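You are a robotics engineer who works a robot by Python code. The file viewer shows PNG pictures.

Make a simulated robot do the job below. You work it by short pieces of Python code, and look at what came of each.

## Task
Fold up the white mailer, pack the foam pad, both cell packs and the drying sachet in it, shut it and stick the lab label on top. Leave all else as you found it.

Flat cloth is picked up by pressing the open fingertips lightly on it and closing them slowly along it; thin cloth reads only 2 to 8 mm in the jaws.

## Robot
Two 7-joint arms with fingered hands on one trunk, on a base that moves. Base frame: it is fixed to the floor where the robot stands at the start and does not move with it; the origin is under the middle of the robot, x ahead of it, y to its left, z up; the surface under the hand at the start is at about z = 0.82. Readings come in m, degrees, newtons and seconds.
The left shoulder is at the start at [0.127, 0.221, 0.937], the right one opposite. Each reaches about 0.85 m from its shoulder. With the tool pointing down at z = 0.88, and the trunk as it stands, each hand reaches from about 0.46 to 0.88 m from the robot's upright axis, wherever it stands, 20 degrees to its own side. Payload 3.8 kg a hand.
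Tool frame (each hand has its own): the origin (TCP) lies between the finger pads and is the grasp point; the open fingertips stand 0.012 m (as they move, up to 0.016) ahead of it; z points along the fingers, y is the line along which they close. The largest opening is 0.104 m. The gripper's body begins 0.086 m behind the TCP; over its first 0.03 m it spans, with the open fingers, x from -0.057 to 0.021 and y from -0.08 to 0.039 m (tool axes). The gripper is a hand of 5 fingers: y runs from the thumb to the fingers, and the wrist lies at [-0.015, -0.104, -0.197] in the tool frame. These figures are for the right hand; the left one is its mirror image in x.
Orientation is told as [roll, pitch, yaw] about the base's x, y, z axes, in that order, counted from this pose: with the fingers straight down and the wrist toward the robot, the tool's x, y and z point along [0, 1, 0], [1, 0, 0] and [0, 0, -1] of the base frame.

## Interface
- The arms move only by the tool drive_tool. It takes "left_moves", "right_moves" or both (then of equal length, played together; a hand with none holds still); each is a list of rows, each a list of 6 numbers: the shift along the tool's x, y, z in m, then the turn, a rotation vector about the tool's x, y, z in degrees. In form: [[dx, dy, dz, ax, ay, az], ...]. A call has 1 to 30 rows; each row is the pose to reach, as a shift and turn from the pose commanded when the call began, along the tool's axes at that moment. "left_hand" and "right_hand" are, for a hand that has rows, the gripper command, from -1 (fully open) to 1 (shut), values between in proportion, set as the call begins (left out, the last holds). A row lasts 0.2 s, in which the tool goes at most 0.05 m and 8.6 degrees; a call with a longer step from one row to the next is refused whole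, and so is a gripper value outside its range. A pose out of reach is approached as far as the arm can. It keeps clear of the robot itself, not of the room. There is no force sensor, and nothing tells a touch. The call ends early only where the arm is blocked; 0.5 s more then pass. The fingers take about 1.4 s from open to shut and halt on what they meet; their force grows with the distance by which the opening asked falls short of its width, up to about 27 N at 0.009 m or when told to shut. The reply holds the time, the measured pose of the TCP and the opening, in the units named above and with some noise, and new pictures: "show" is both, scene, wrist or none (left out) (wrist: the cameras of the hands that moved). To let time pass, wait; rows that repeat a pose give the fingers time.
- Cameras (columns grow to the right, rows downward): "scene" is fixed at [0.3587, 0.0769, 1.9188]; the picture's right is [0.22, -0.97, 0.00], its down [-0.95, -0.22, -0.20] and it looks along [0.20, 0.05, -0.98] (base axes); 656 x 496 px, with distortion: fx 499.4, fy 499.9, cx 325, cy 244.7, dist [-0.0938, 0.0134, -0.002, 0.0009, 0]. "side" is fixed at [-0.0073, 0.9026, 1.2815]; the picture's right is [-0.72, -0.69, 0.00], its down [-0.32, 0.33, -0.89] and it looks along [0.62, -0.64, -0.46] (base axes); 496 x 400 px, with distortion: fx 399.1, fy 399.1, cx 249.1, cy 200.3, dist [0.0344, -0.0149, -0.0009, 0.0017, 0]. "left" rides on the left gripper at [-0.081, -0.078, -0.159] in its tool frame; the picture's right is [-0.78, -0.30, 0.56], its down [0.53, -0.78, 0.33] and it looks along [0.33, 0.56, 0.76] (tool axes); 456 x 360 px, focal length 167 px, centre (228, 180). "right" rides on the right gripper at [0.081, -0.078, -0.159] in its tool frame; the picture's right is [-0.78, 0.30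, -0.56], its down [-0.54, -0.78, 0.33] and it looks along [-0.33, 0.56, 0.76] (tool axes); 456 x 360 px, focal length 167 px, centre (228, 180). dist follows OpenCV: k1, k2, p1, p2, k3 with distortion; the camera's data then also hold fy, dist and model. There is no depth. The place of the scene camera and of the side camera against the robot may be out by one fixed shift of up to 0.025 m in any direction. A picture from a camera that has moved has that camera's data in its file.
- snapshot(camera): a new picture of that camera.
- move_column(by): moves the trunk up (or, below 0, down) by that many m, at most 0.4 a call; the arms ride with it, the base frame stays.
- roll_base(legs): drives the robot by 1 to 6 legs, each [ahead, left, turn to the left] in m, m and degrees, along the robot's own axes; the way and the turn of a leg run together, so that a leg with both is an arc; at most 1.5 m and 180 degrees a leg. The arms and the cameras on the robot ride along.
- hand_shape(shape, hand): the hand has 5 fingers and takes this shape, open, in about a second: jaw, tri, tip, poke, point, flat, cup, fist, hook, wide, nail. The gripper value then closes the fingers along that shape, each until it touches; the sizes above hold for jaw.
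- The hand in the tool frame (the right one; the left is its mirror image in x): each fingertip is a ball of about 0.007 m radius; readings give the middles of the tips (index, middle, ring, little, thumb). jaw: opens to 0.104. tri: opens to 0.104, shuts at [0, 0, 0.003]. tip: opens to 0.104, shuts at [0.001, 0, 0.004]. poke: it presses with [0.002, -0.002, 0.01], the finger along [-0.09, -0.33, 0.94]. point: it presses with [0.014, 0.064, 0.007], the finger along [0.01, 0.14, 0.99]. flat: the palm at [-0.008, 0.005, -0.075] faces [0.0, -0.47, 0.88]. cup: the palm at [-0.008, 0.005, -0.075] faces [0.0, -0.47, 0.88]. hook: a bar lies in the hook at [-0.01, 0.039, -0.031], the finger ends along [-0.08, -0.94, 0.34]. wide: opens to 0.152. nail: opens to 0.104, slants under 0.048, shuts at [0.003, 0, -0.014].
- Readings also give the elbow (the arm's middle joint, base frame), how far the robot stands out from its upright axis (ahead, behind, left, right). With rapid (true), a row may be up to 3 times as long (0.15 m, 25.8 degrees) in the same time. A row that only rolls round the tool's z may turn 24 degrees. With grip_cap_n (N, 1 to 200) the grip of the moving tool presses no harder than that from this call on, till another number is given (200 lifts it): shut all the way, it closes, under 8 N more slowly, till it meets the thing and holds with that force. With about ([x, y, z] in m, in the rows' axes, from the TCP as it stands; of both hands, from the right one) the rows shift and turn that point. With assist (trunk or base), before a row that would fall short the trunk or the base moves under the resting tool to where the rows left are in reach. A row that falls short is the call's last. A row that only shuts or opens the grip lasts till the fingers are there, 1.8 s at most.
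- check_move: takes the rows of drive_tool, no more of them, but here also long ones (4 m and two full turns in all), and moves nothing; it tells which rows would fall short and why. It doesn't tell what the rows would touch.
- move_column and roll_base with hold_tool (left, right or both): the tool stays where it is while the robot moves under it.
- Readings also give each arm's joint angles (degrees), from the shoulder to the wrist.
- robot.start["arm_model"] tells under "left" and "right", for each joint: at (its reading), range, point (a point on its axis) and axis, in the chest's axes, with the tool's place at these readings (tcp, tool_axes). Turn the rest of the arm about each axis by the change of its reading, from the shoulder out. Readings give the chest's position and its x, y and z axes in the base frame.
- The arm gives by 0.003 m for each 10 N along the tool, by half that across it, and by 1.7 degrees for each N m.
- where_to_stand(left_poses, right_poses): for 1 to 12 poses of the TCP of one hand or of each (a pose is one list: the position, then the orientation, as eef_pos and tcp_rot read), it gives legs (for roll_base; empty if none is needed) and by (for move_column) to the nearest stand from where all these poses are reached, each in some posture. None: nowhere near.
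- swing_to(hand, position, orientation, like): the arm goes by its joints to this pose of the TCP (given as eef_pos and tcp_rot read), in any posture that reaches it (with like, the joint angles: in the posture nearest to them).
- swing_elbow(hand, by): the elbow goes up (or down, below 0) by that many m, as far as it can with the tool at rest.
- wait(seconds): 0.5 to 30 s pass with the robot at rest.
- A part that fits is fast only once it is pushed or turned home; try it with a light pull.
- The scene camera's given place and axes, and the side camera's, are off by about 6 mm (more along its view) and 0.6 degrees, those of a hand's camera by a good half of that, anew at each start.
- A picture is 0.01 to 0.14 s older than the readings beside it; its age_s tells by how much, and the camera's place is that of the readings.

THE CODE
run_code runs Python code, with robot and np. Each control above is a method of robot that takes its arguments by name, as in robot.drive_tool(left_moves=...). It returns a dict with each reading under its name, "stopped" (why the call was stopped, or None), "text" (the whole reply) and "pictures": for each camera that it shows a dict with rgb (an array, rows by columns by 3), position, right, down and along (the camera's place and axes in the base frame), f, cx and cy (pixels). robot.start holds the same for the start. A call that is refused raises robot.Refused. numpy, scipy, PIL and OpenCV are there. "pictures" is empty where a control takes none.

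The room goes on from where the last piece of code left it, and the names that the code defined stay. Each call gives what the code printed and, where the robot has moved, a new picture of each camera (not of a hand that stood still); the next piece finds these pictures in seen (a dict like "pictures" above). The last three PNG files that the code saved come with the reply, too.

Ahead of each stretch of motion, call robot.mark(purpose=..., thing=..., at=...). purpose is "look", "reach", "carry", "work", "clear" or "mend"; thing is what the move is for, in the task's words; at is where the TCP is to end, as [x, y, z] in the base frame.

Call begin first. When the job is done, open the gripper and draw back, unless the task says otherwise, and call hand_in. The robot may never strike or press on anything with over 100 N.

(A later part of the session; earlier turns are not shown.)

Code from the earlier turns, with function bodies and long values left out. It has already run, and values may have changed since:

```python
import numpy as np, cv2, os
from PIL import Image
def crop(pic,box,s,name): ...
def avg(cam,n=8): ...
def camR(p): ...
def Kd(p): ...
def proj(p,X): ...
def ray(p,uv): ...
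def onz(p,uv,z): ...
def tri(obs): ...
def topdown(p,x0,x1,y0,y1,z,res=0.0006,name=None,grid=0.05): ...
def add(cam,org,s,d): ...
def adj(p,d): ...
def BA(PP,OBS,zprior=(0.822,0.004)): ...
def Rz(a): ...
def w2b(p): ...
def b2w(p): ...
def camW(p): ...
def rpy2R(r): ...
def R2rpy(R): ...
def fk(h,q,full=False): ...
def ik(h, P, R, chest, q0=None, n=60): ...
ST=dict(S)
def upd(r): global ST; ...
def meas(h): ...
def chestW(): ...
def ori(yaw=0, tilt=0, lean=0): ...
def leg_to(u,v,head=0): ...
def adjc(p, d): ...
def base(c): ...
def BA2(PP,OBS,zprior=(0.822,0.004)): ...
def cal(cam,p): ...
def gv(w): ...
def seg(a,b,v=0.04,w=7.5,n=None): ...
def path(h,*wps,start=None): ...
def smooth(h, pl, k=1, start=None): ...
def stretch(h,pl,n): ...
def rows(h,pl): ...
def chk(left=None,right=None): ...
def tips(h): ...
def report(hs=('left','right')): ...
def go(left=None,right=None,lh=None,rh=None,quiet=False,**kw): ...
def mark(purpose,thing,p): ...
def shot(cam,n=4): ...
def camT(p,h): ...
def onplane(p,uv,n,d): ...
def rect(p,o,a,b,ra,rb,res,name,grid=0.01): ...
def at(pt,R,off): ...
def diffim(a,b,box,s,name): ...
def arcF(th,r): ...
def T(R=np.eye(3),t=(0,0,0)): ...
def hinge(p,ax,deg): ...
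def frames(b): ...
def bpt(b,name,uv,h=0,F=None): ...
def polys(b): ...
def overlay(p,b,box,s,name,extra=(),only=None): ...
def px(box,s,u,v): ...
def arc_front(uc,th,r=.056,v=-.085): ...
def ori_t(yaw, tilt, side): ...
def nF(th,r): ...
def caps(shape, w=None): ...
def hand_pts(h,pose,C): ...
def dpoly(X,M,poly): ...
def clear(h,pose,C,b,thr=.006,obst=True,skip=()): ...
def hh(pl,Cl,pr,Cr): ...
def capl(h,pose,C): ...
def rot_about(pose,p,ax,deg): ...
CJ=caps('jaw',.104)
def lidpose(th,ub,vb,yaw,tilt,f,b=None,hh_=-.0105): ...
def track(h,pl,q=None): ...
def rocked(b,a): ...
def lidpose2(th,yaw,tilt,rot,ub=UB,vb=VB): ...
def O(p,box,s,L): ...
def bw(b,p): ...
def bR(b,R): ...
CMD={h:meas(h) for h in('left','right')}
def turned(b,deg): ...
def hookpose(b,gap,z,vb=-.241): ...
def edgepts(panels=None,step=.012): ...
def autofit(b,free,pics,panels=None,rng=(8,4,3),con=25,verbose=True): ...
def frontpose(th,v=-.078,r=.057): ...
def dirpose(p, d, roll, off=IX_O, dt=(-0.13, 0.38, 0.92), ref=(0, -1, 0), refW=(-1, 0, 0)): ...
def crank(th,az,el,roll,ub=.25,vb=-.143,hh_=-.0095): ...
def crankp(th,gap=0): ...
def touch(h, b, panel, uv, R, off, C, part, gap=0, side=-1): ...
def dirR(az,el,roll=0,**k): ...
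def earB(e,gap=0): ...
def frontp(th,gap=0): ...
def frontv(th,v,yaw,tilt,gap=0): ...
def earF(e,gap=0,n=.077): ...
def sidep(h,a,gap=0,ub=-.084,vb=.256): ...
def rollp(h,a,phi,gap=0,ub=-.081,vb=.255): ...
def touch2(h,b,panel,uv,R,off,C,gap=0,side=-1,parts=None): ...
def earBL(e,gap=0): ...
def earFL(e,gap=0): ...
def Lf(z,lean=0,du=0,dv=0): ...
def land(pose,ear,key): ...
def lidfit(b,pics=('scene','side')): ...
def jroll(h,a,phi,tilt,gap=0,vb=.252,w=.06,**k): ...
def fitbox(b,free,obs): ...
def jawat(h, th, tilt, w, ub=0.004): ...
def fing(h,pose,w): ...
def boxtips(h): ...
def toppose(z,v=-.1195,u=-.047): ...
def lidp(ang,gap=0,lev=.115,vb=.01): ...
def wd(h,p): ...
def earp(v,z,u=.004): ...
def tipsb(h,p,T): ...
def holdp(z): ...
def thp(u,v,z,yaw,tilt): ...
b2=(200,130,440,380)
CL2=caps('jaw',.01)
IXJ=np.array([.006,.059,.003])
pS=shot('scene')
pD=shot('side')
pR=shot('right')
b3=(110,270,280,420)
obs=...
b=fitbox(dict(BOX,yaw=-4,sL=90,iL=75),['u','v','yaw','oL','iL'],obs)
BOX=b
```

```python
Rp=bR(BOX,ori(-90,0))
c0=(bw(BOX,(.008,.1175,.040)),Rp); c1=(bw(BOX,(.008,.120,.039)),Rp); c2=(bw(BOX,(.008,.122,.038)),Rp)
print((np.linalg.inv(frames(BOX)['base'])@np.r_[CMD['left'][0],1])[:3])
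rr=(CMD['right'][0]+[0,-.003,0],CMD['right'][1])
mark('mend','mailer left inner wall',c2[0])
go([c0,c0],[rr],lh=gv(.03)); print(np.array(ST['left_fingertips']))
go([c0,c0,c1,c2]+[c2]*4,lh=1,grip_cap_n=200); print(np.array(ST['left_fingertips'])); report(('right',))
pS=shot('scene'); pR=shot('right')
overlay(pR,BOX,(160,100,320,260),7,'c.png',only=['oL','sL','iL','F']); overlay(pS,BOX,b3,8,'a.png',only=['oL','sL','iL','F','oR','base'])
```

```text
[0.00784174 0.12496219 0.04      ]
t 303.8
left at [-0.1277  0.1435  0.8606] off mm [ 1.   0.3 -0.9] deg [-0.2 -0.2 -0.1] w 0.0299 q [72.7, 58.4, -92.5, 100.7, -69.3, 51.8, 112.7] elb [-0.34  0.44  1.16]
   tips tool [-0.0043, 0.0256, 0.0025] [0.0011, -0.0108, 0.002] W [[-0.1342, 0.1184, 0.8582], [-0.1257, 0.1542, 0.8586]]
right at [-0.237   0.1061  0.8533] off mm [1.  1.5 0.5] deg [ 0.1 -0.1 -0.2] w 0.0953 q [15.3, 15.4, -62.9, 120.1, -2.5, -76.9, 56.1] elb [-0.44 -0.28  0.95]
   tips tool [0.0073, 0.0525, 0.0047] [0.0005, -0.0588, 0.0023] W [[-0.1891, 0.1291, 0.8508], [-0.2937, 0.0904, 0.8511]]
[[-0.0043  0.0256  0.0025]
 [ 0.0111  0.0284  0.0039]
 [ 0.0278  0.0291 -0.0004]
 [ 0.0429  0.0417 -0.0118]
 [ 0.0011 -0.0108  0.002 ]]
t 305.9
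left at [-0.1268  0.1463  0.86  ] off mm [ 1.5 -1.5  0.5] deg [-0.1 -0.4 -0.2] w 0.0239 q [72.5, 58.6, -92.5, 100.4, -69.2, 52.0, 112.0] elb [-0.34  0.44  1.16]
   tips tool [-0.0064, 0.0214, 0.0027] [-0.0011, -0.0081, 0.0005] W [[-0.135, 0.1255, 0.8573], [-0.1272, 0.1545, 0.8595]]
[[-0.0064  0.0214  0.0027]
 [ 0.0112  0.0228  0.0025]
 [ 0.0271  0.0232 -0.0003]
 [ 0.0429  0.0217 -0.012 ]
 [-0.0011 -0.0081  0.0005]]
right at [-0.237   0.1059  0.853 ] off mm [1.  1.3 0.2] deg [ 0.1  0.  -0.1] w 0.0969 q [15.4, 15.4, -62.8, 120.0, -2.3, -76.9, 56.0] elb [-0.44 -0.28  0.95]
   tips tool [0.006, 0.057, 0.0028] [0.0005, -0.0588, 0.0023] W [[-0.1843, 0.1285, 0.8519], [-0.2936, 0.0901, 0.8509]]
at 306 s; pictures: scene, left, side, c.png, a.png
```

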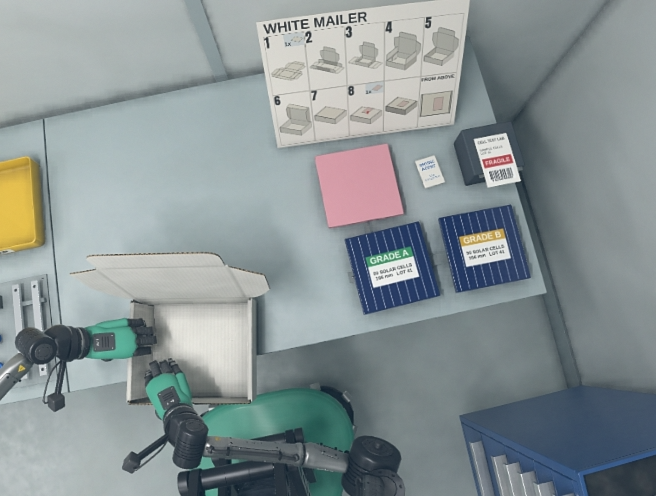

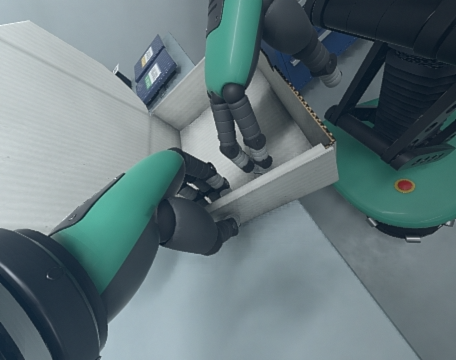

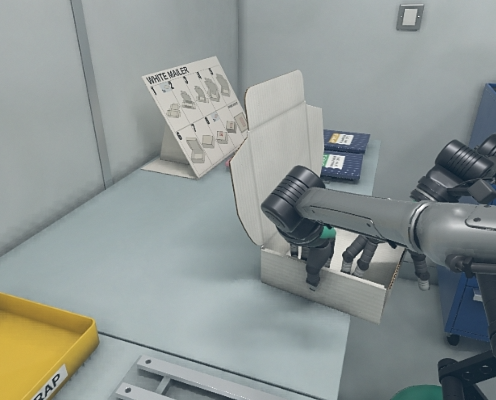

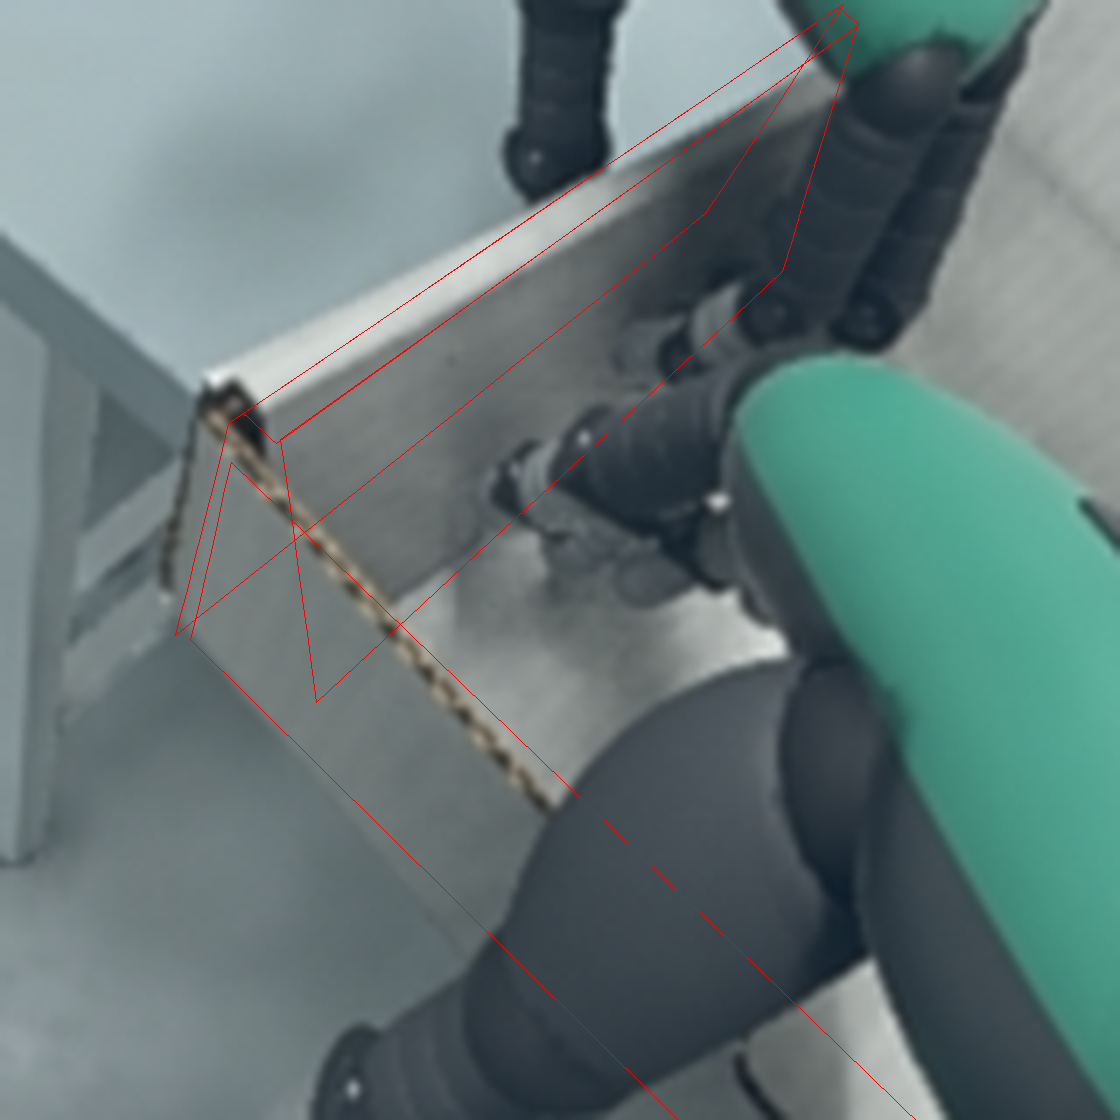

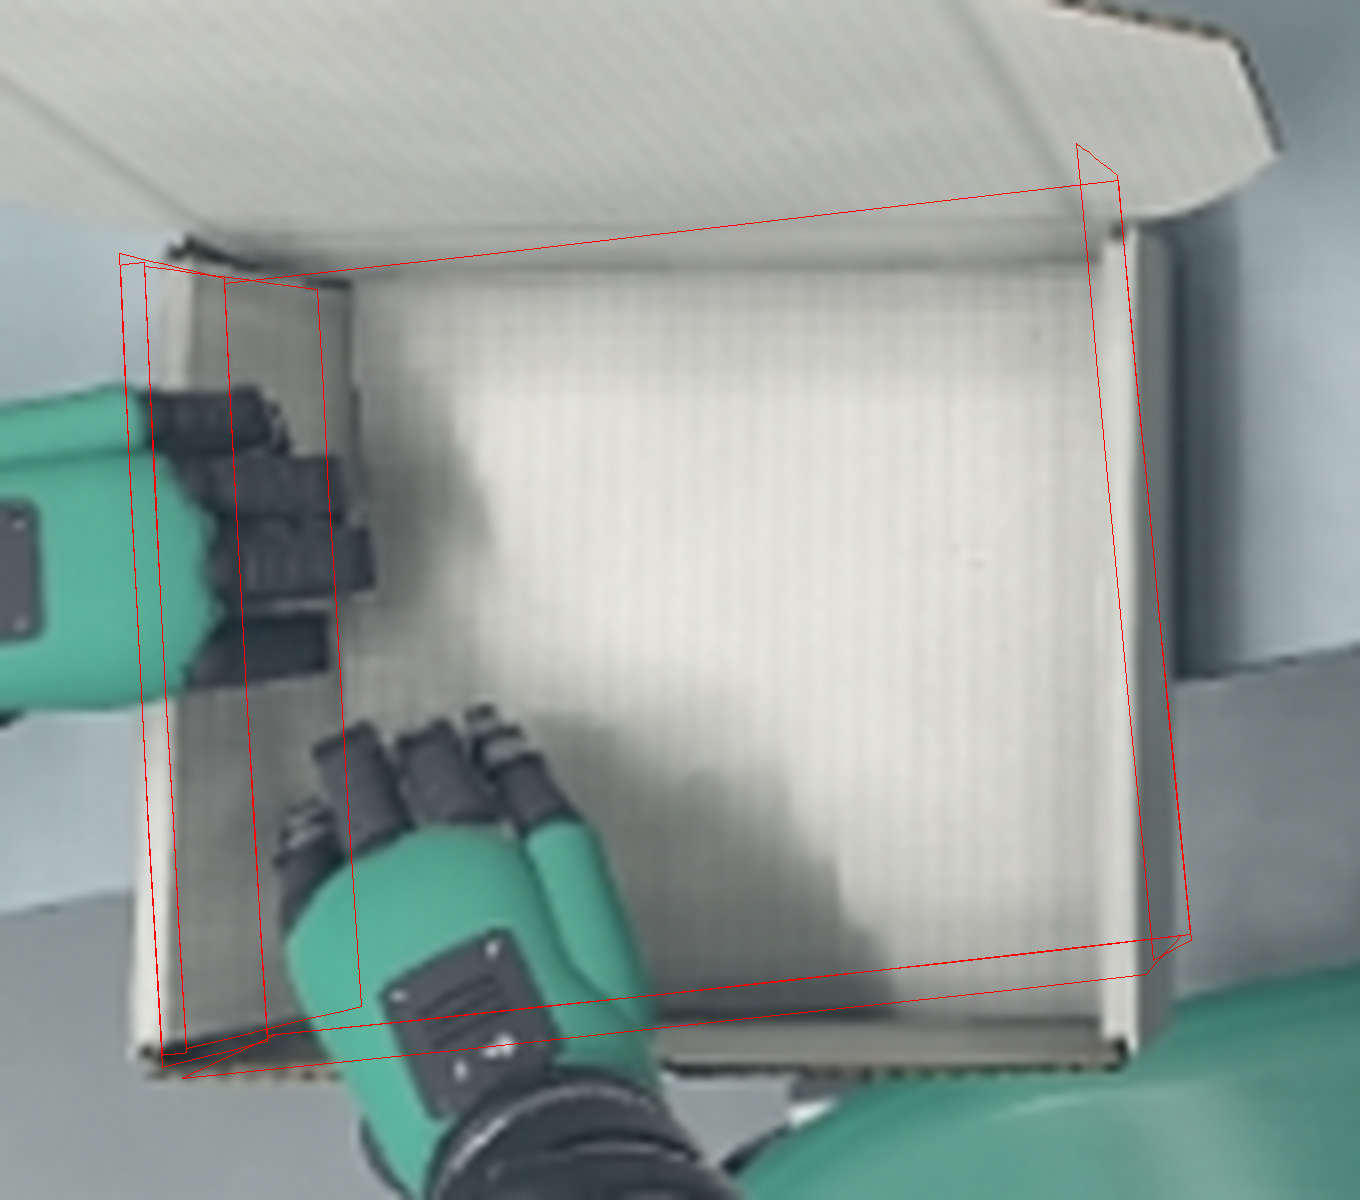

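```python
upd(robot.wait(seconds=.5)); print(np.array(ST['left_fingertips']))
pR=shot('right',12); pS=shot('scene',12); pD=shot('side',8); pL=shot('left',8)
def enh(p,box,s,name):
    a=p['rgb'][box[1]:box[3],box[0]:box[2]].astype(float); lo,hi=np.percentile(a,[2,99.5]); a=np.clip((a-lo)/(hi-lo),0,1)**.8*255
    im=Image.fromarray(a.astype('uint8')); im.resize((int(im.width*s),int(im.height*s)),Image.BICUBIC).save(name)
enh(pR,(178,146,258,206),16,'c.png'); enh(pS,(120,292,180,412),11,'a.png'); enh(pL,(290,115,350,185),16,'b.png')
```

```text
[[-0.0064  0.0214  0.0027]
 [ 0.0112  0.0228  0.0025]
 [ 0.0281  0.0235 -0.0002]
 [ 0.0429  0.0217 -0.012 ]
 [ 0.0002 -0.0082  0.0012]]
at 311 s; pictures: scene, side, c.png, a.png, b.png
```

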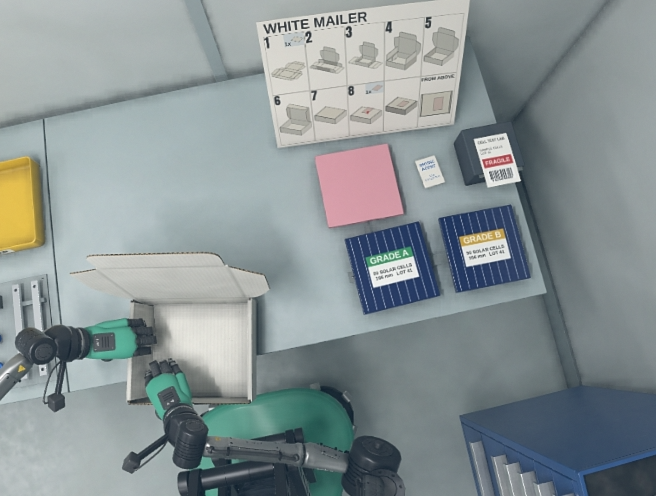

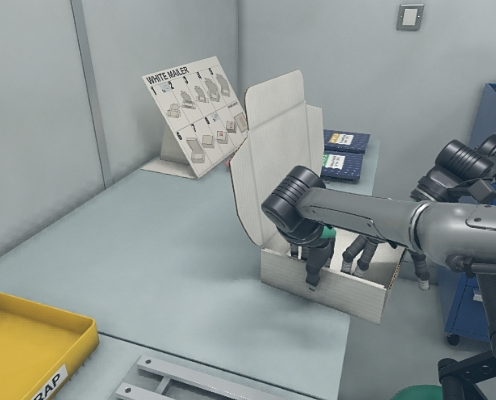

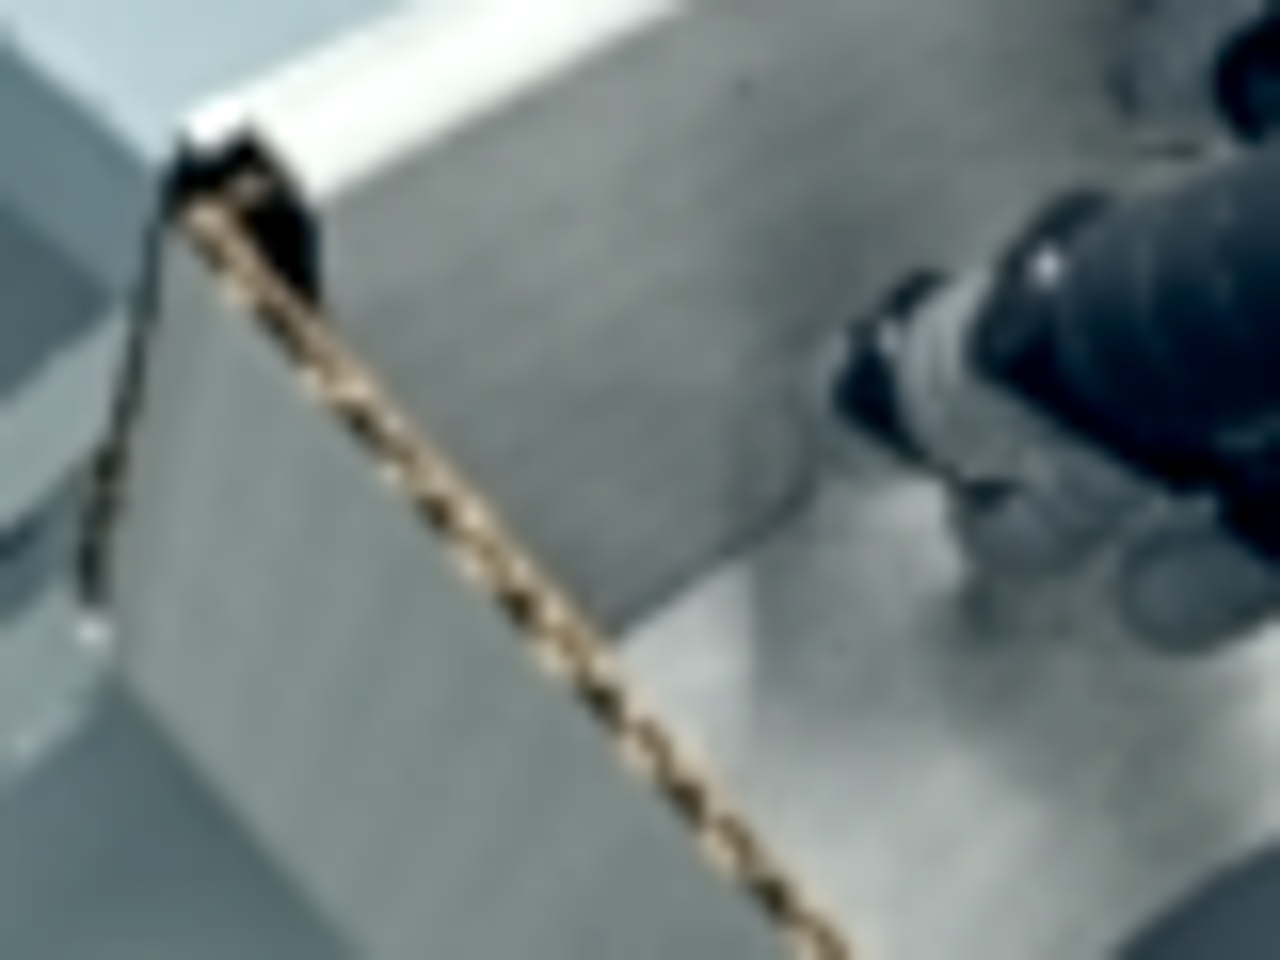

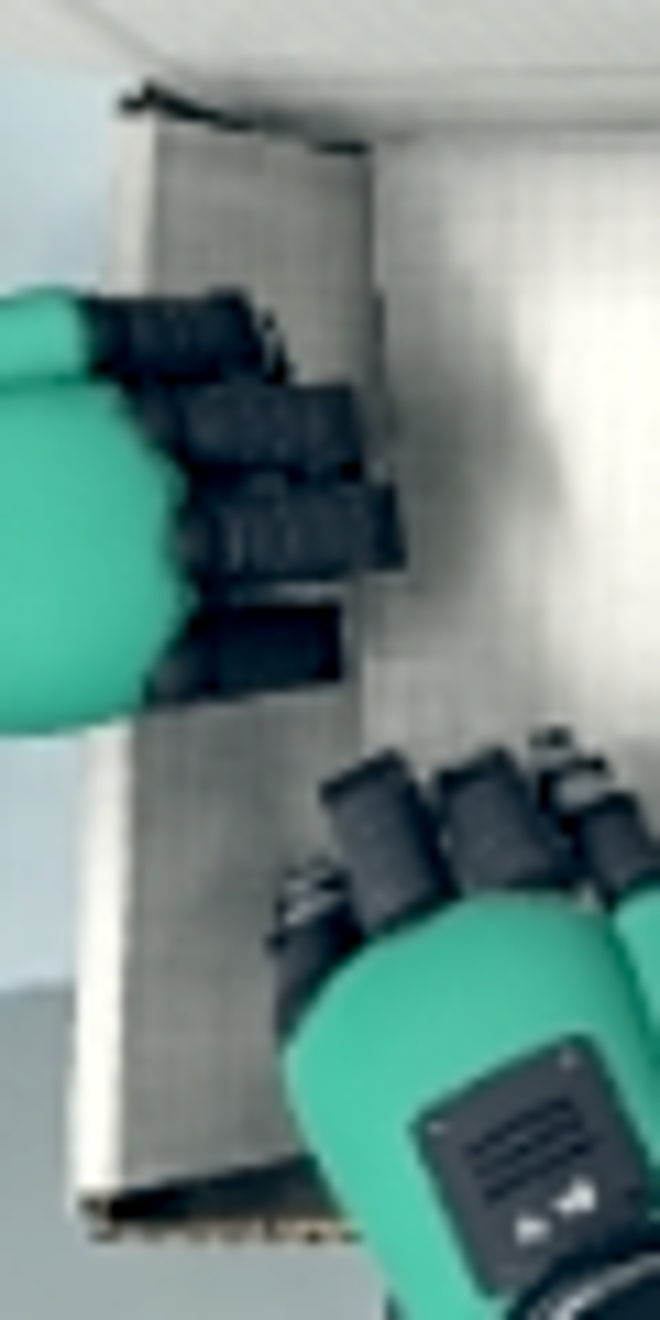

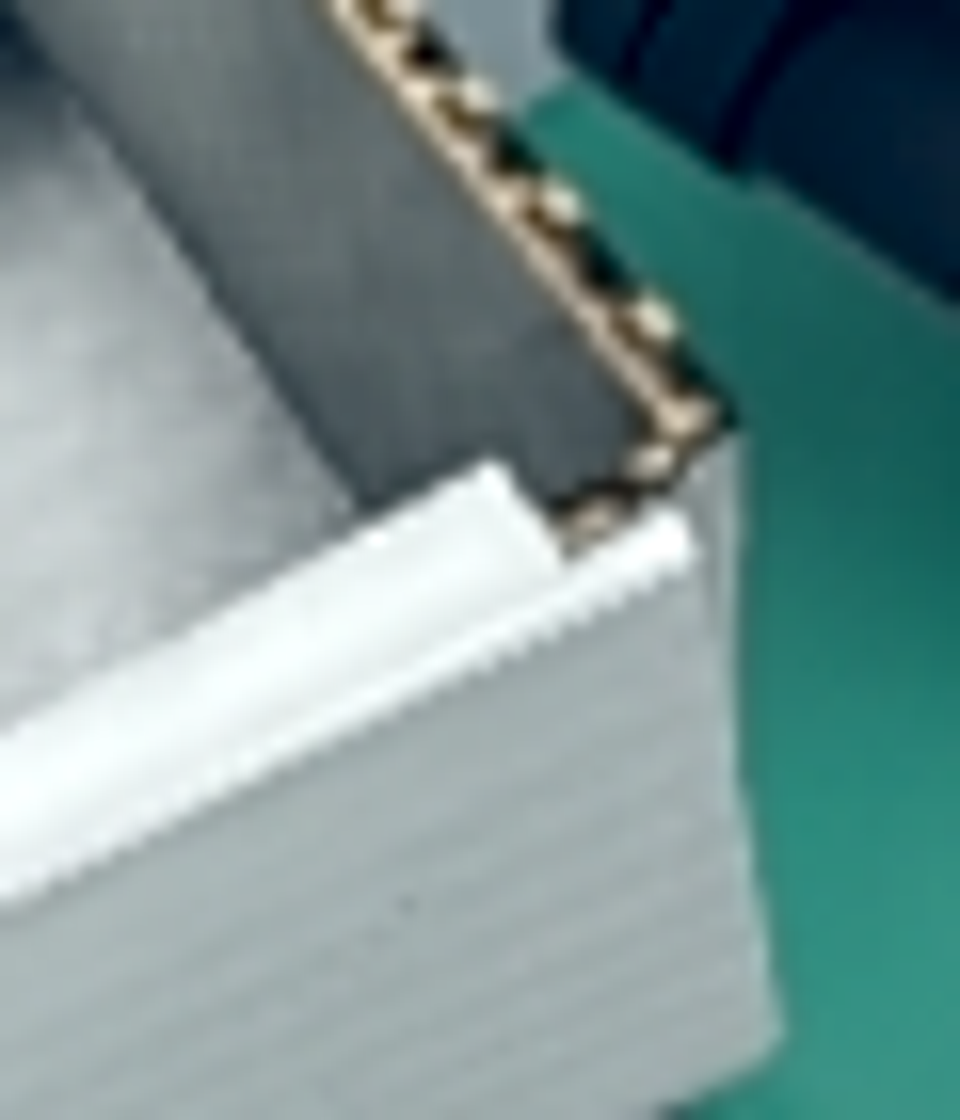

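```python
b4=(60,240,285,420); b5=(215,60,415,335)
crop(pS,b4,6,'a.png'); crop(pD,b5,4.5,'b.png'); crop(pL,(130,40,360,260),5,'c.png')
```

```text
at 311 s; pictures: a.png, b.png, c.png
```

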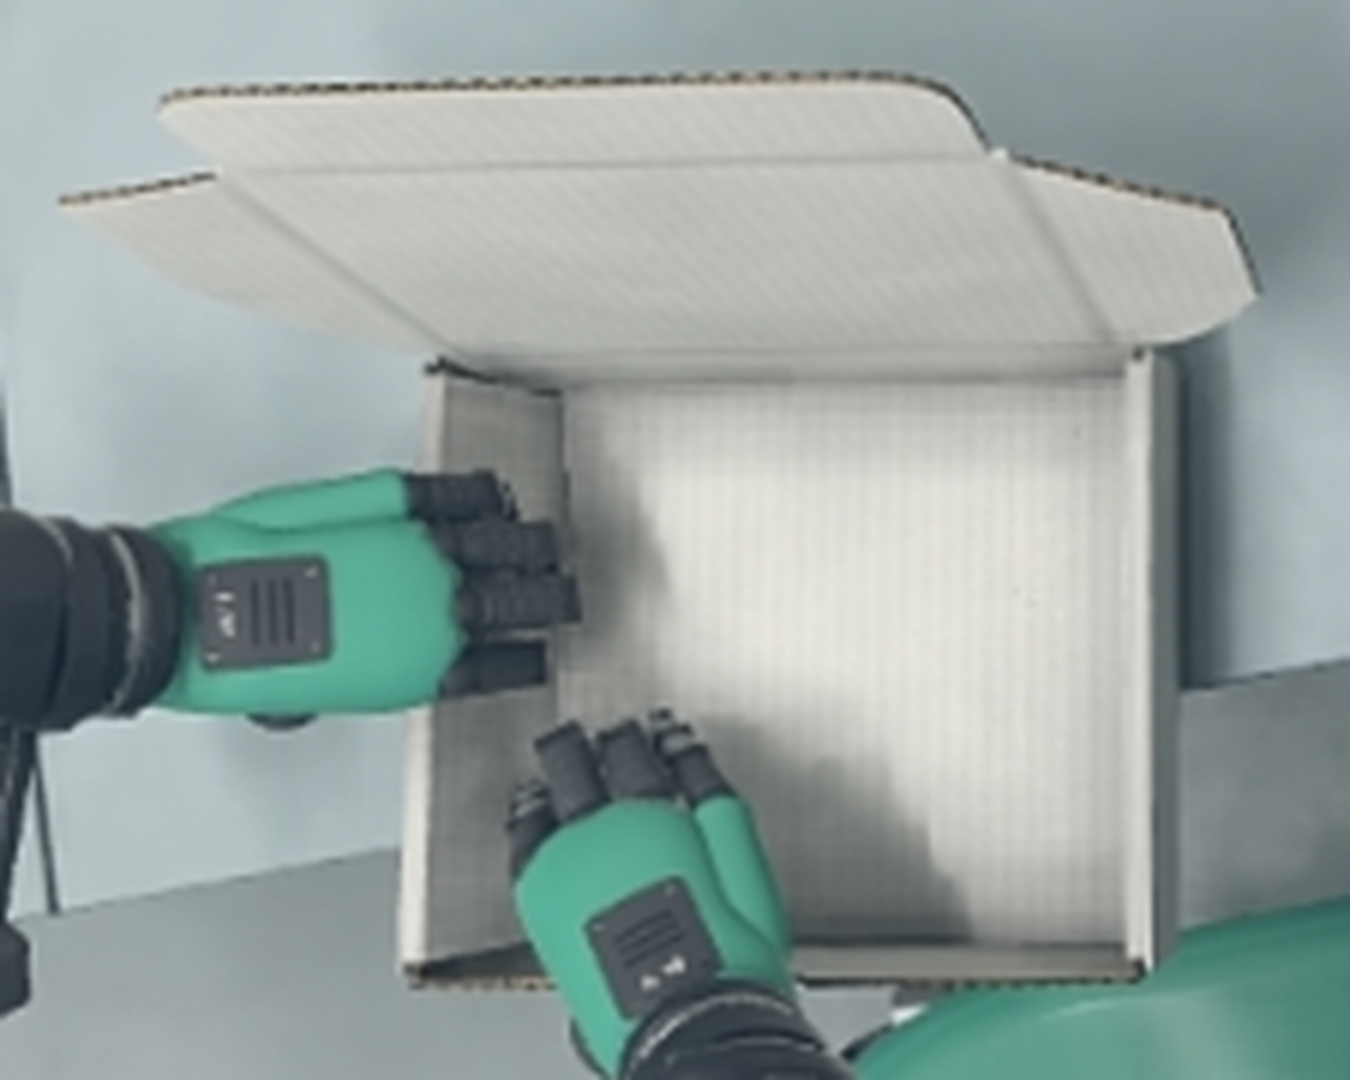

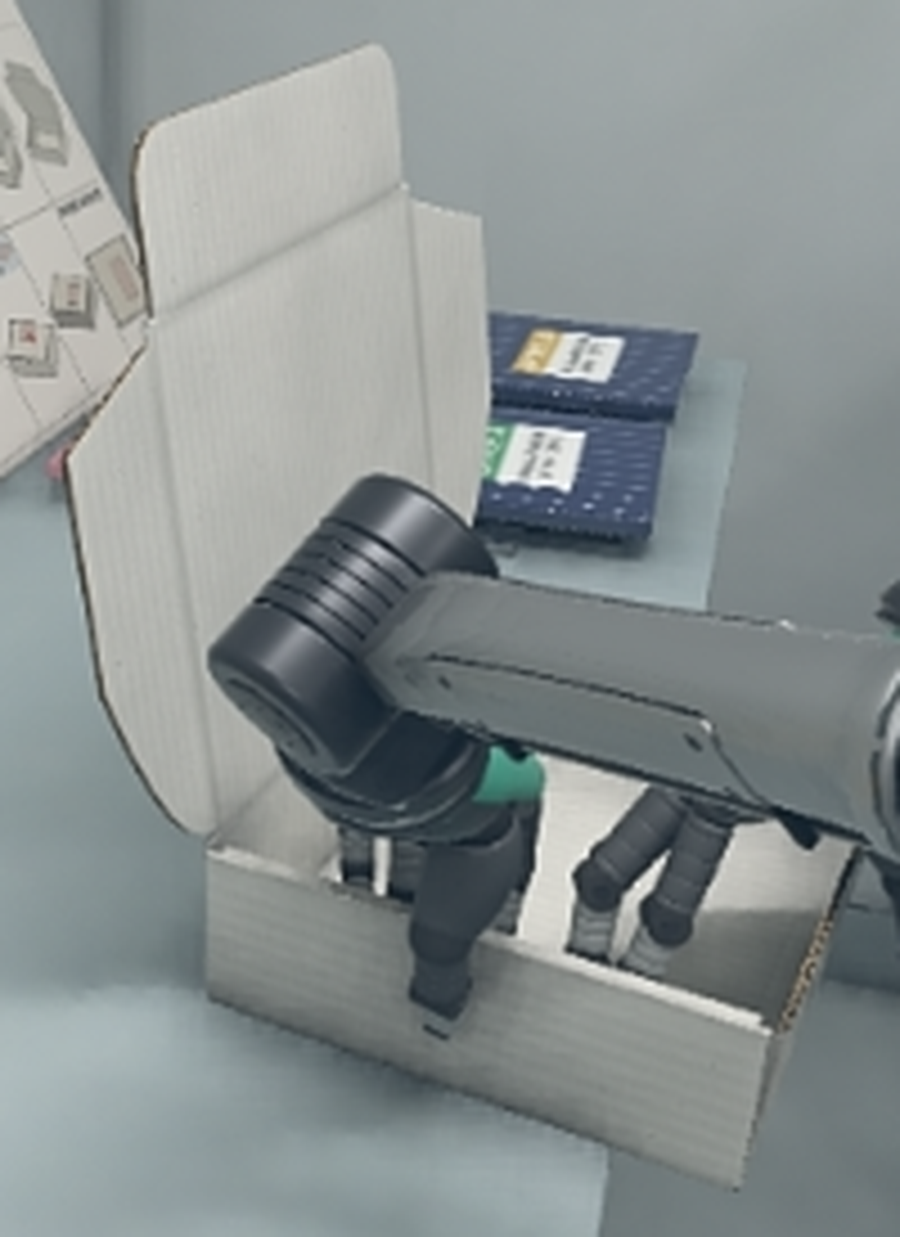

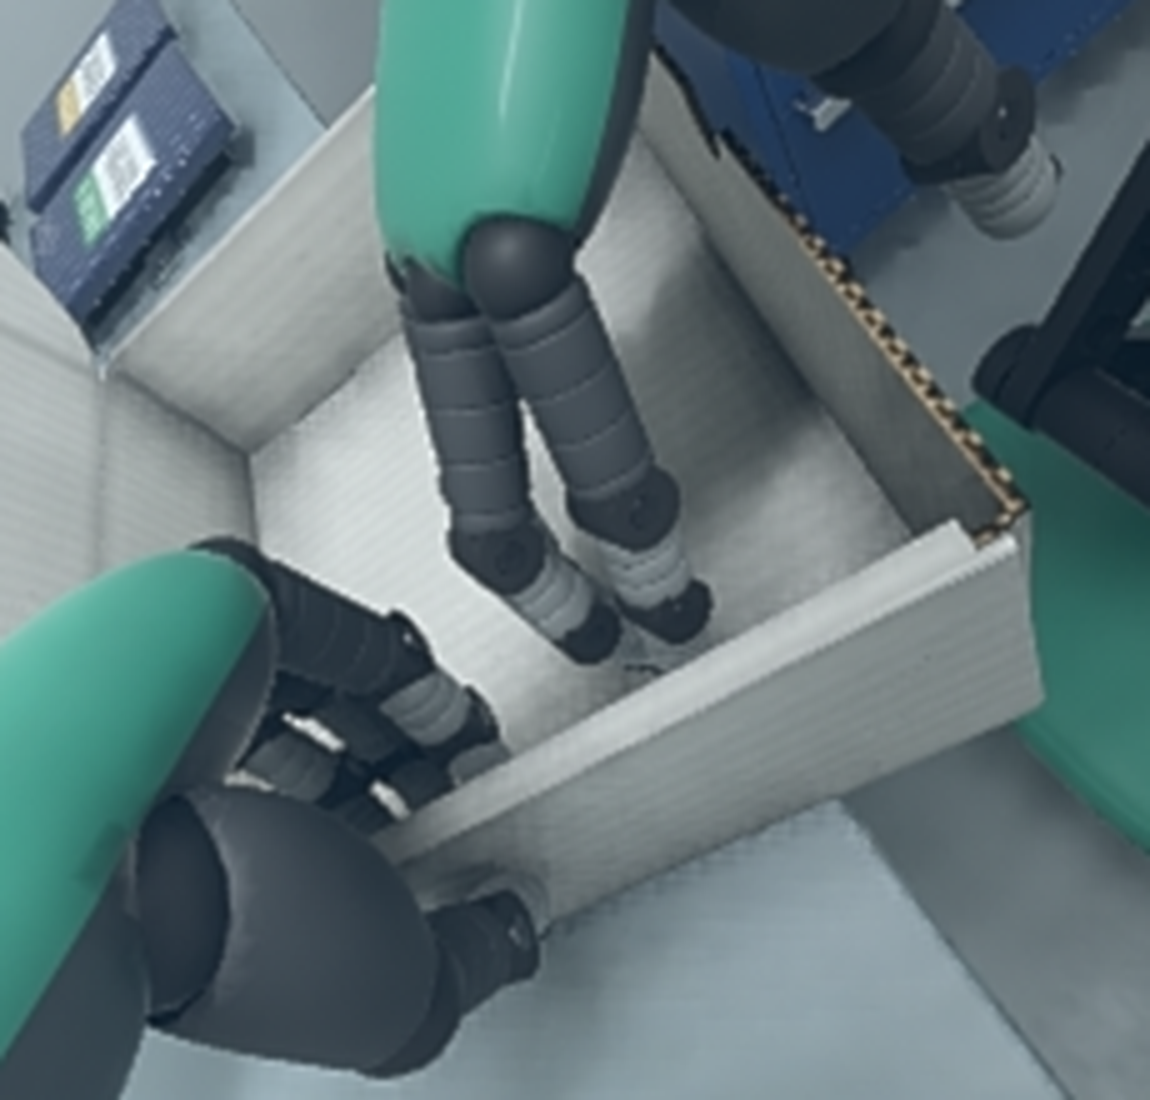

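```python
obs=O(pS,b4,6,[('dL',(.3426,.1748),(60,202)),('dR',(.3426,-.1748),(1225,208)),('B',(.171,-.1225),(1140,345)),('B',(.171,.1225),(440,357)),('F',(-.17,.1225),(412,985)),('F',(-.17,-.1225),(1143,978)),('iL',(.096,.2695),(562,396)),('oR',(-.103,-.125),(1180,942)),('oR',(.103,-.125),(1178,375))])
obs+=O(pD,b5,4.5,[('dL',(.3426,.1748),(67,462)),('oL',(.103,.125),(208,997)),('oL',(-.103,.125),(738,1190)),('oL',(-.103,.195),(770,1035)),('oL',(.103,.195),(208,850))])
b=fitbox(dict(BOX,yaw=-10),['u','v','yaw','F','B','lid','oL','iL'],obs); BOX=b
overlay(pS,b,b4,6,'a.png'); overlay(pL,b,(130,40,360,260),5,'b.png',only=['oL','sL','iL','F','B','base']); overlay(pR,b,(178,146,258,206),16,'c.png',only=['oL','sL','iL','F'])
print(boxtips('left'),boxtips('right')[0])
```

```text
{'u': -0.1564, 'v': 0.0255, 'yaw': -10.2338, 'F': 85.7771, 'B': 87.828, 'lid': -8.3357, 'oL': 87.2671, 'iL': 73.6445} res [-0.4 -0.4  0.6  0.3 -0.1 -0.1 -0.5  0.2  0.5 -0.  -0.3  0.1  0.   0.2
 -0.6  1.1 -0.6 -1.2  0.  -0.1  0.4 -0.3  0.1 -0.7 -0.4 -0.5  0.3  0.7]
[[0.0031 0.1023 0.0359]
 [0.0208 0.1025 0.0362]
 [0.0376 0.1033 0.039 ]
 [0.0521 0.1065 0.0509]
 [0.007  0.1324 0.0374]] [-0.0458  0.0965  0.0304]
at 311 s; pictures: a.png, b.png, c.png
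```

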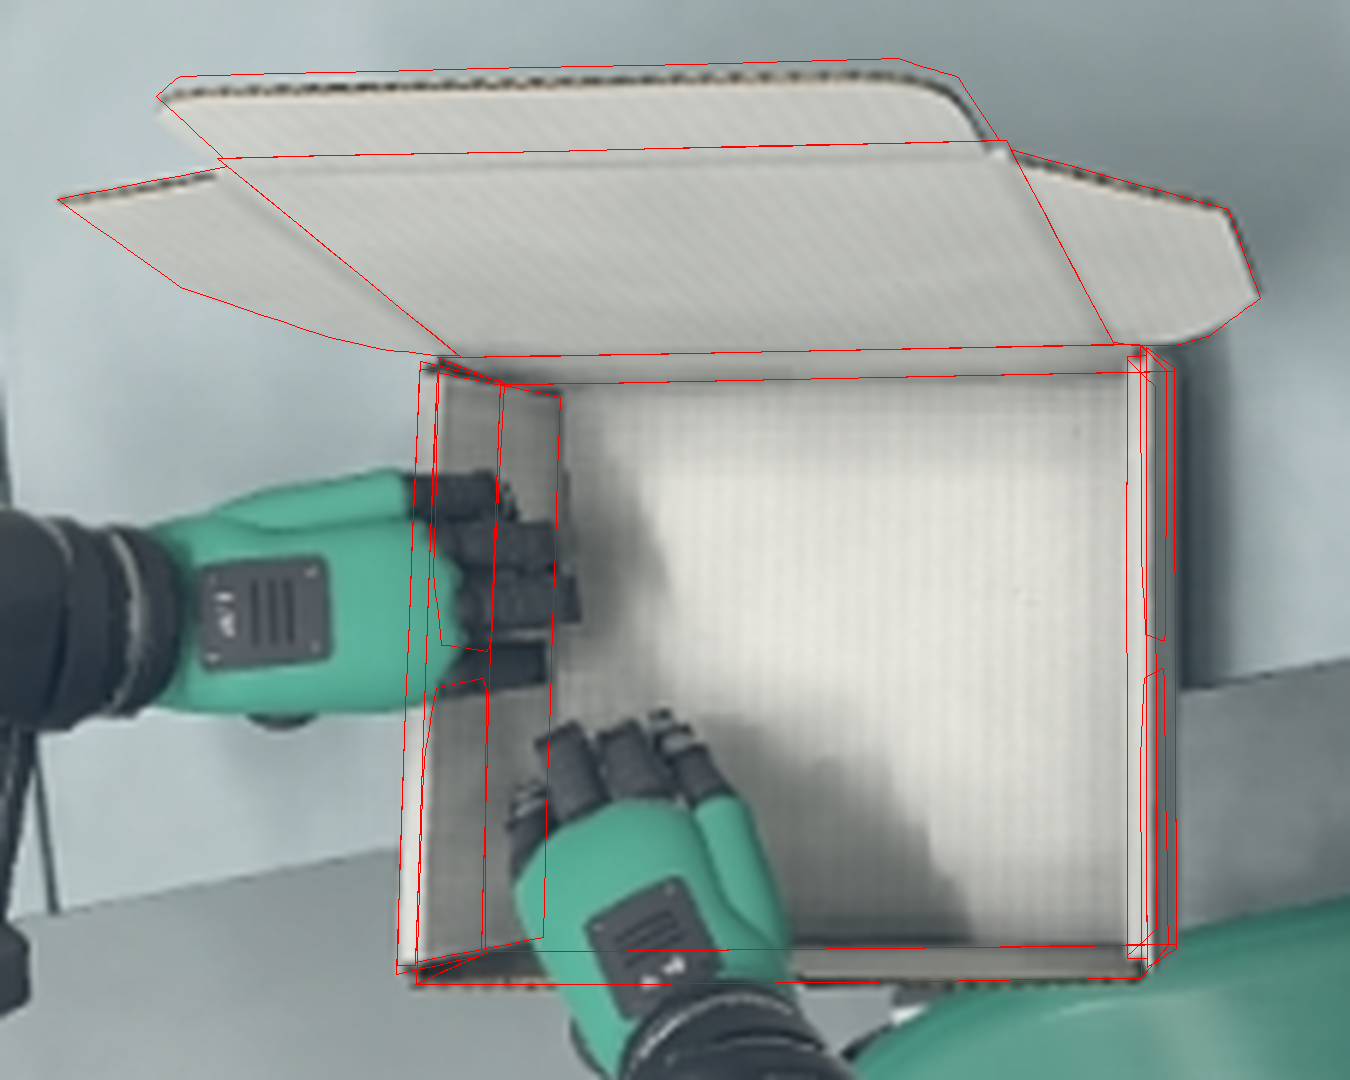

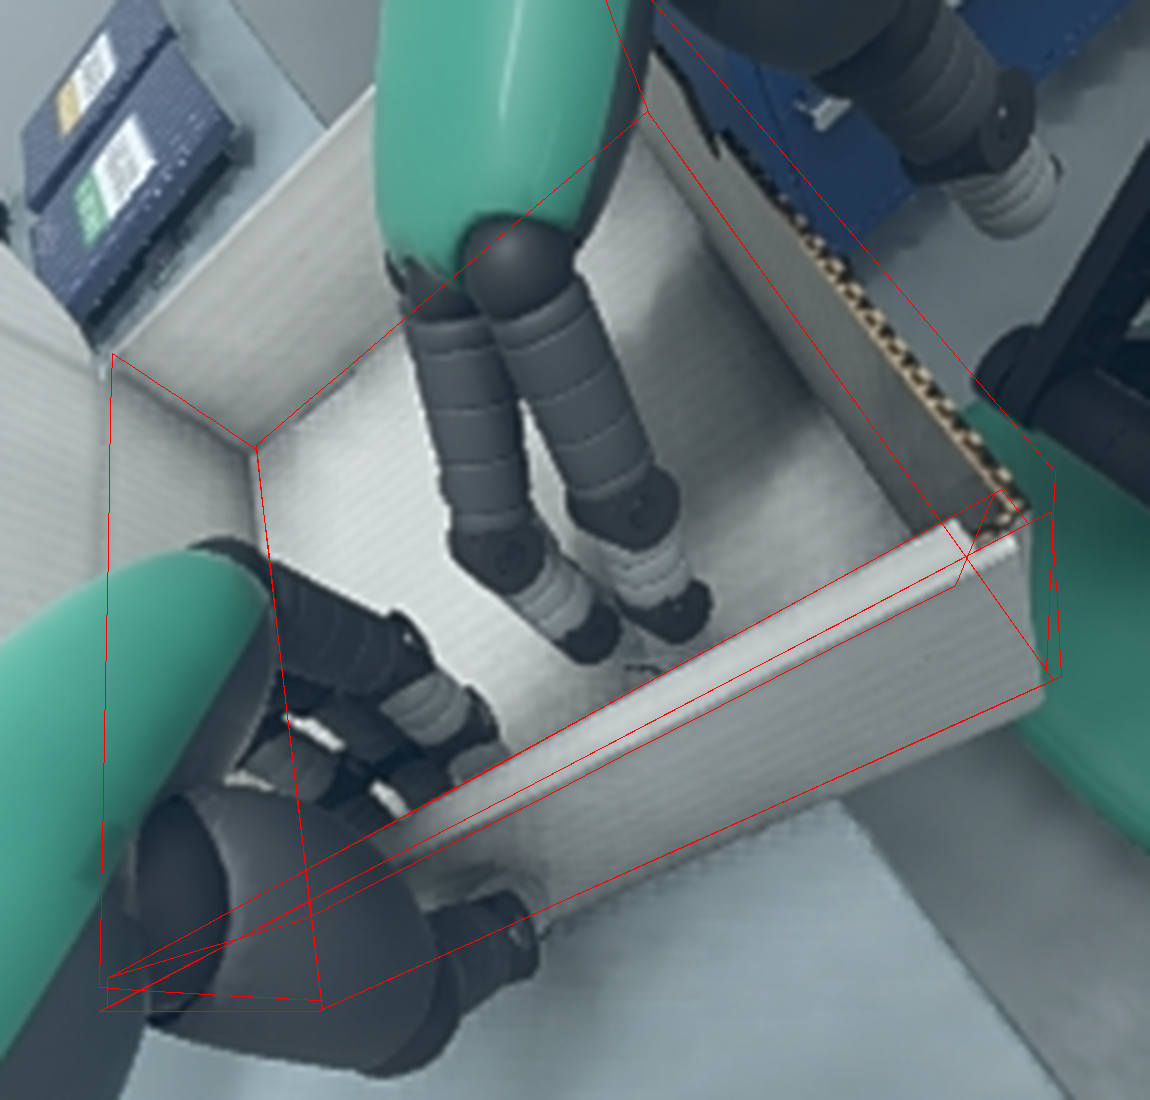

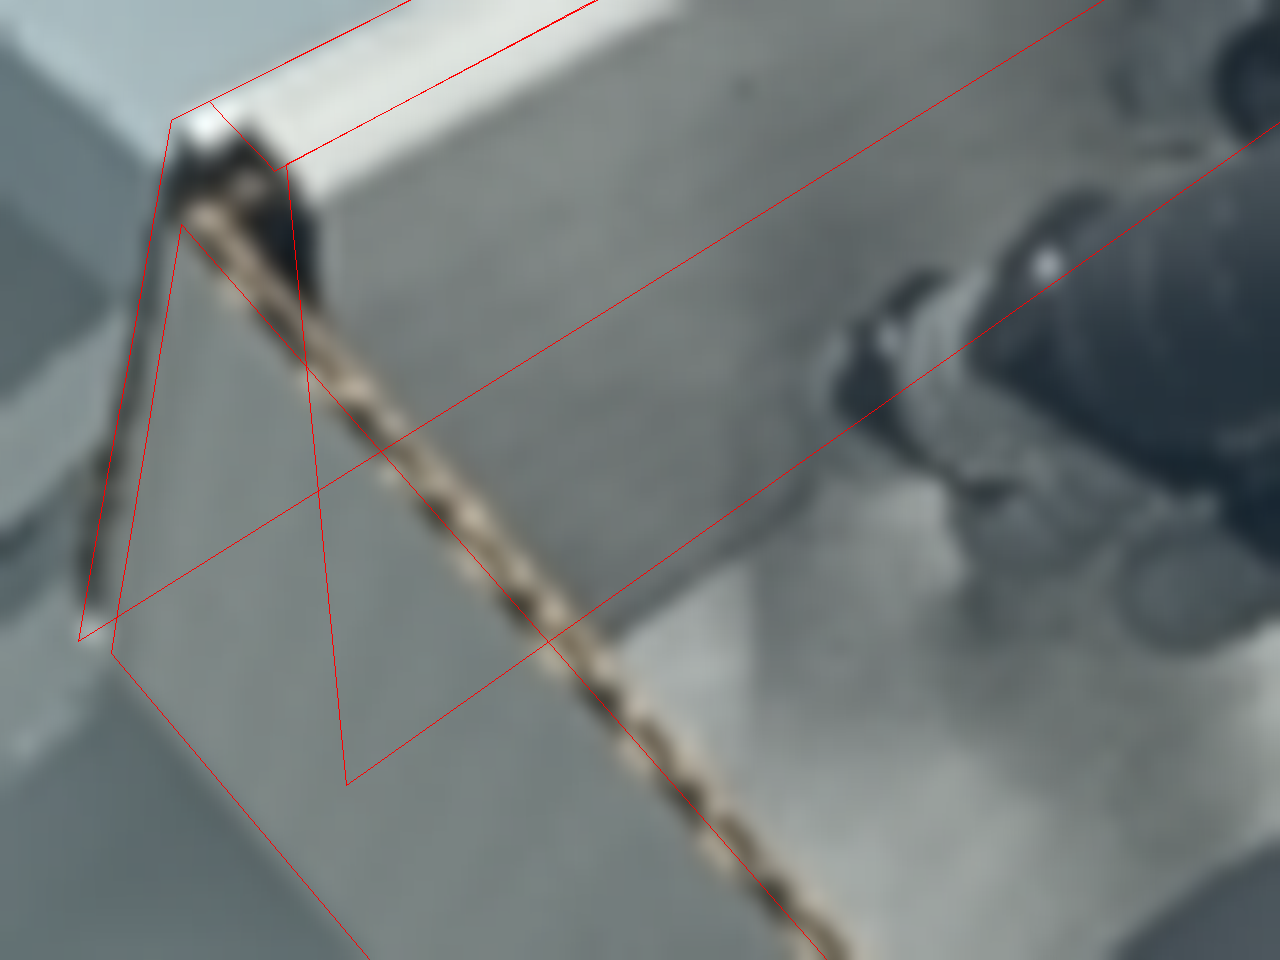

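```python
for cap in (12,6):
    go([CMD['left']]*3,grip_cap_n=cap,quiet=True); print(cap,ST['left_width'],np.array(ST['left_fingertips']).tolist())
go([CMD['left']]*5,grip_cap_n=200,quiet=True); print(200,ST['left_width'],np.array(ST['left_fingertips']).tolist())
```

```text
12 0.0218 [[-0.0071, 0.0198, 0.0029], [0.0104, 0.0219, 0.0029], [0.0279, 0.0215, -0.0004], [0.0429, 0.0216, -0.0115], [0.0009, -0.0094, 0.0014]]
6 0.0223 [[-0.0063, 0.0198, 0.0041], [0.0104, 0.0219, 0.0029], [0.0273, 0.0236, -0.0002], [0.0434, 0.0197, -0.0119], [0.0012, -0.0102, 0.0022]]
200 0.0208 [[-0.0067, 0.0192, 0.0034], [0.0104, 0.0219, 0.0029], [0.0274, 0.0225, -0.0015], [0.0434, 0.0197, -0.0119], [0.0012, -0.0089, 0.0022]]
at 317 s; pictures: scene, side
```

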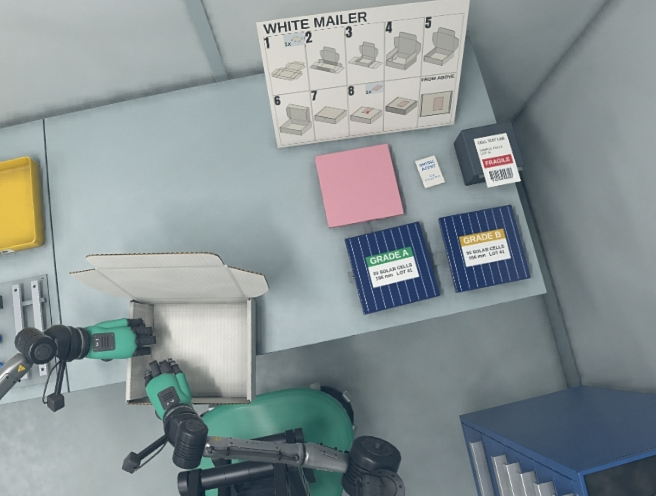

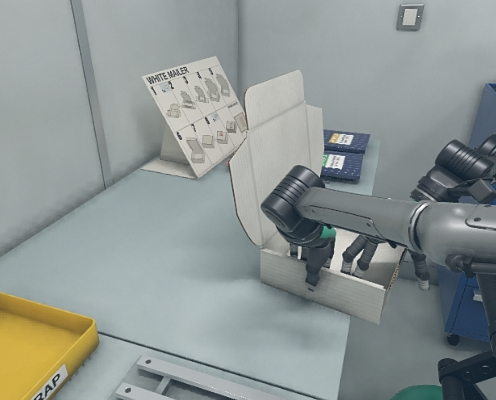

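```python
def carried(b0,b1,pose):
    T=frames(b1)['base']@np.linalg.inv(frames(b0)['base']); return (T[:3,:3]@pose[0]+T[:3,3],T[:3,:3]@pose[1])
def lerpb(b0,b1,f): return dict(b0,**{k:b0[k]+(b1[k]-b0[k])*f for k in('u','v','yaw')})
b0=dict(BOX); bN=dict(BOX,u=-.078,v=.012,yaw=1.0)
for yaw,tilt,ln,u,z in[(2,0,14,-.04,.018),(2,-6,14,-.04,.018),(2,-4,10,-.038,.016),(-4,-4,12,-.036,.017)]:
    R=bR(BOX,ori(yaw,tilt,ln)); a=at(bw(BOX,(u,.088,z)),R,IXJ); c=at(bw(BOX,(u,.11,z)),R,IXJ)
    print(yaw,tilt,ln,clear('right',a,CJ,BOX,.008,obst=False),clear('right',c,CJ,dict(BOX,oL=90,iL=90),.008,obst=False,skip=('eFL','oL')),hh(meas('left'),caps('jaw',.028),a,CJ),hh(meas('left'),CL2,c,CJ))
```

```text
2 0 14 {'ring/base': 6, 'middle/base': 6, 'index/iL': 5} {'ring/base': 6, 'middle/base': 6, 'index/sL': 8, 'index/iL': -1} (25, 'index', 'middle') (20, 'index', 'middle')
2 -6 14 {'ring/base': 6, 'middle/base': 6, 'index/iL': 5} {'ring/base': 6, 'middle/base': 6, 'index/sL': 8, 'index/iL': -1} (22, 'index', 'middle') (16, 'index', 'middle')
2 -4 10 {'ring/base': 6, 'middle/base': 5, 'index/iL': 5} {'ring/base': 6, 'middle/base': 5, 'index/sL': 4, 'index/iL': -1} (20, 'index', 'middle') (15, 'index', 'middle')
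-4 -4 12 {'ring/base': 6, 'middle/base': 5, 'index/iL': 5} {'ring/base': 6, 'middle/base': 5, 'index/sL': 5, 'index/iL': -1} (22, 'index', 'middle') (16, 'index', 'middle')
at 317 s; pictures: none, as the robot has not moved
```

```python
Rr=bR(b0,ori(2,0,14)); a=at(bw(b0,(-.032,.08,.019)),Rr,IXJ)
r0=CMD['right']; m=(r0[0]+bR(b0,np.eye(3))@[0,-.016,0],r0[1])
rel=stretch('right',[m]+path('right',(a[0],a[1],.01,5),start=m),8)
fs=(1-np.cos(np.linspace(0,np.pi,9)[1:]))/2
l=[carried(b0,lerpb(b0,bN,f),CMD['left']) for f in fs]; r=[carried(b0,lerpb(b0,bN,f),p) for f,p in zip(fs,rel)]
t=robot.check_move(left_moves=rows('left',l),right_moves=rows('right',r))['text']; print(t)
if 'short' not in t:
    mark('mend','mailer',l[-1][0]); go(l,r); print(np.array(ST['left_fingertips']))
    pS=shot('scene'); pD=shot('side'); pR=shot('right')
    b4=(50,200,285,400); b5=(180,50,400,320)
    overlay(pS,bN,b4,6,'a.png',only=['oL','iL','F','B','oR','dL','dR']); overlay(pD,bN,b5,4.5,'b.png',only=['oL','F','B','dL'])
```

```text
every row is in reach
left fingertips at the last pose, as now bent (base frame): [[0.319, 0.457, 0.856], [0.334, 0.464, 0.857], [0.349, 0.472, 0.86], [0.361, 0.482, 0.872], [0.31, 0.484, 0.857]]
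right fingertips at the last pose, as now bent (base frame): [[0.297, 0.418, 0.841], [0.307, 0.405, 0.836], [0.315, 0.391, 0.836], [0.322, 0.372, 0.851], [0.198, 0.359, 0.841]]
t 320.7
left at [-0.0732  0.1378  0.8604] off mm [1.  0.5 0.9] deg [-0.3 -0.1 -0.5] w 0.0195 q [73.4, 52.8, -91.5, 91.7, -70.1, 48.7, 120.4] elb [-0.32  0.43  1.16]
   tips tool [-0.0067, 0.0192, 0.0034] [0.0002, -0.0089, 0.0021] W [[-0.0779, 0.118, 0.8571], [-0.0739, 0.1467, 0.8583]]
right at [-0.1704  0.082   0.8434] off mm [-0.4  0.2  1.4] deg [ 0.4  0.2 -0.1] w 0.0969 q [17.8, 12.1, -57.3, 112.3, -5.6, -78.5, 62.7] elb [-0.43 -0.27  0.95]
   tips tool [0.006, 0.057, 0.0028] [0.0005, -0.0588, 0.0023] W [[-0.1138, 0.0913, 0.842], [-0.2292, 0.08, 0.8415]]
[[-0.0067  0.0192  0.0034]
 [ 0.0107  0.0213  0.0032]
 [ 0.0286  0.0208 -0.0017]
 [ 0.0424  0.0185 -0.0119]
 [ 0.0002 -0.0089  0.0021]]
at 322 s; pictures: scene, right, left, side, a.png, b.png
```

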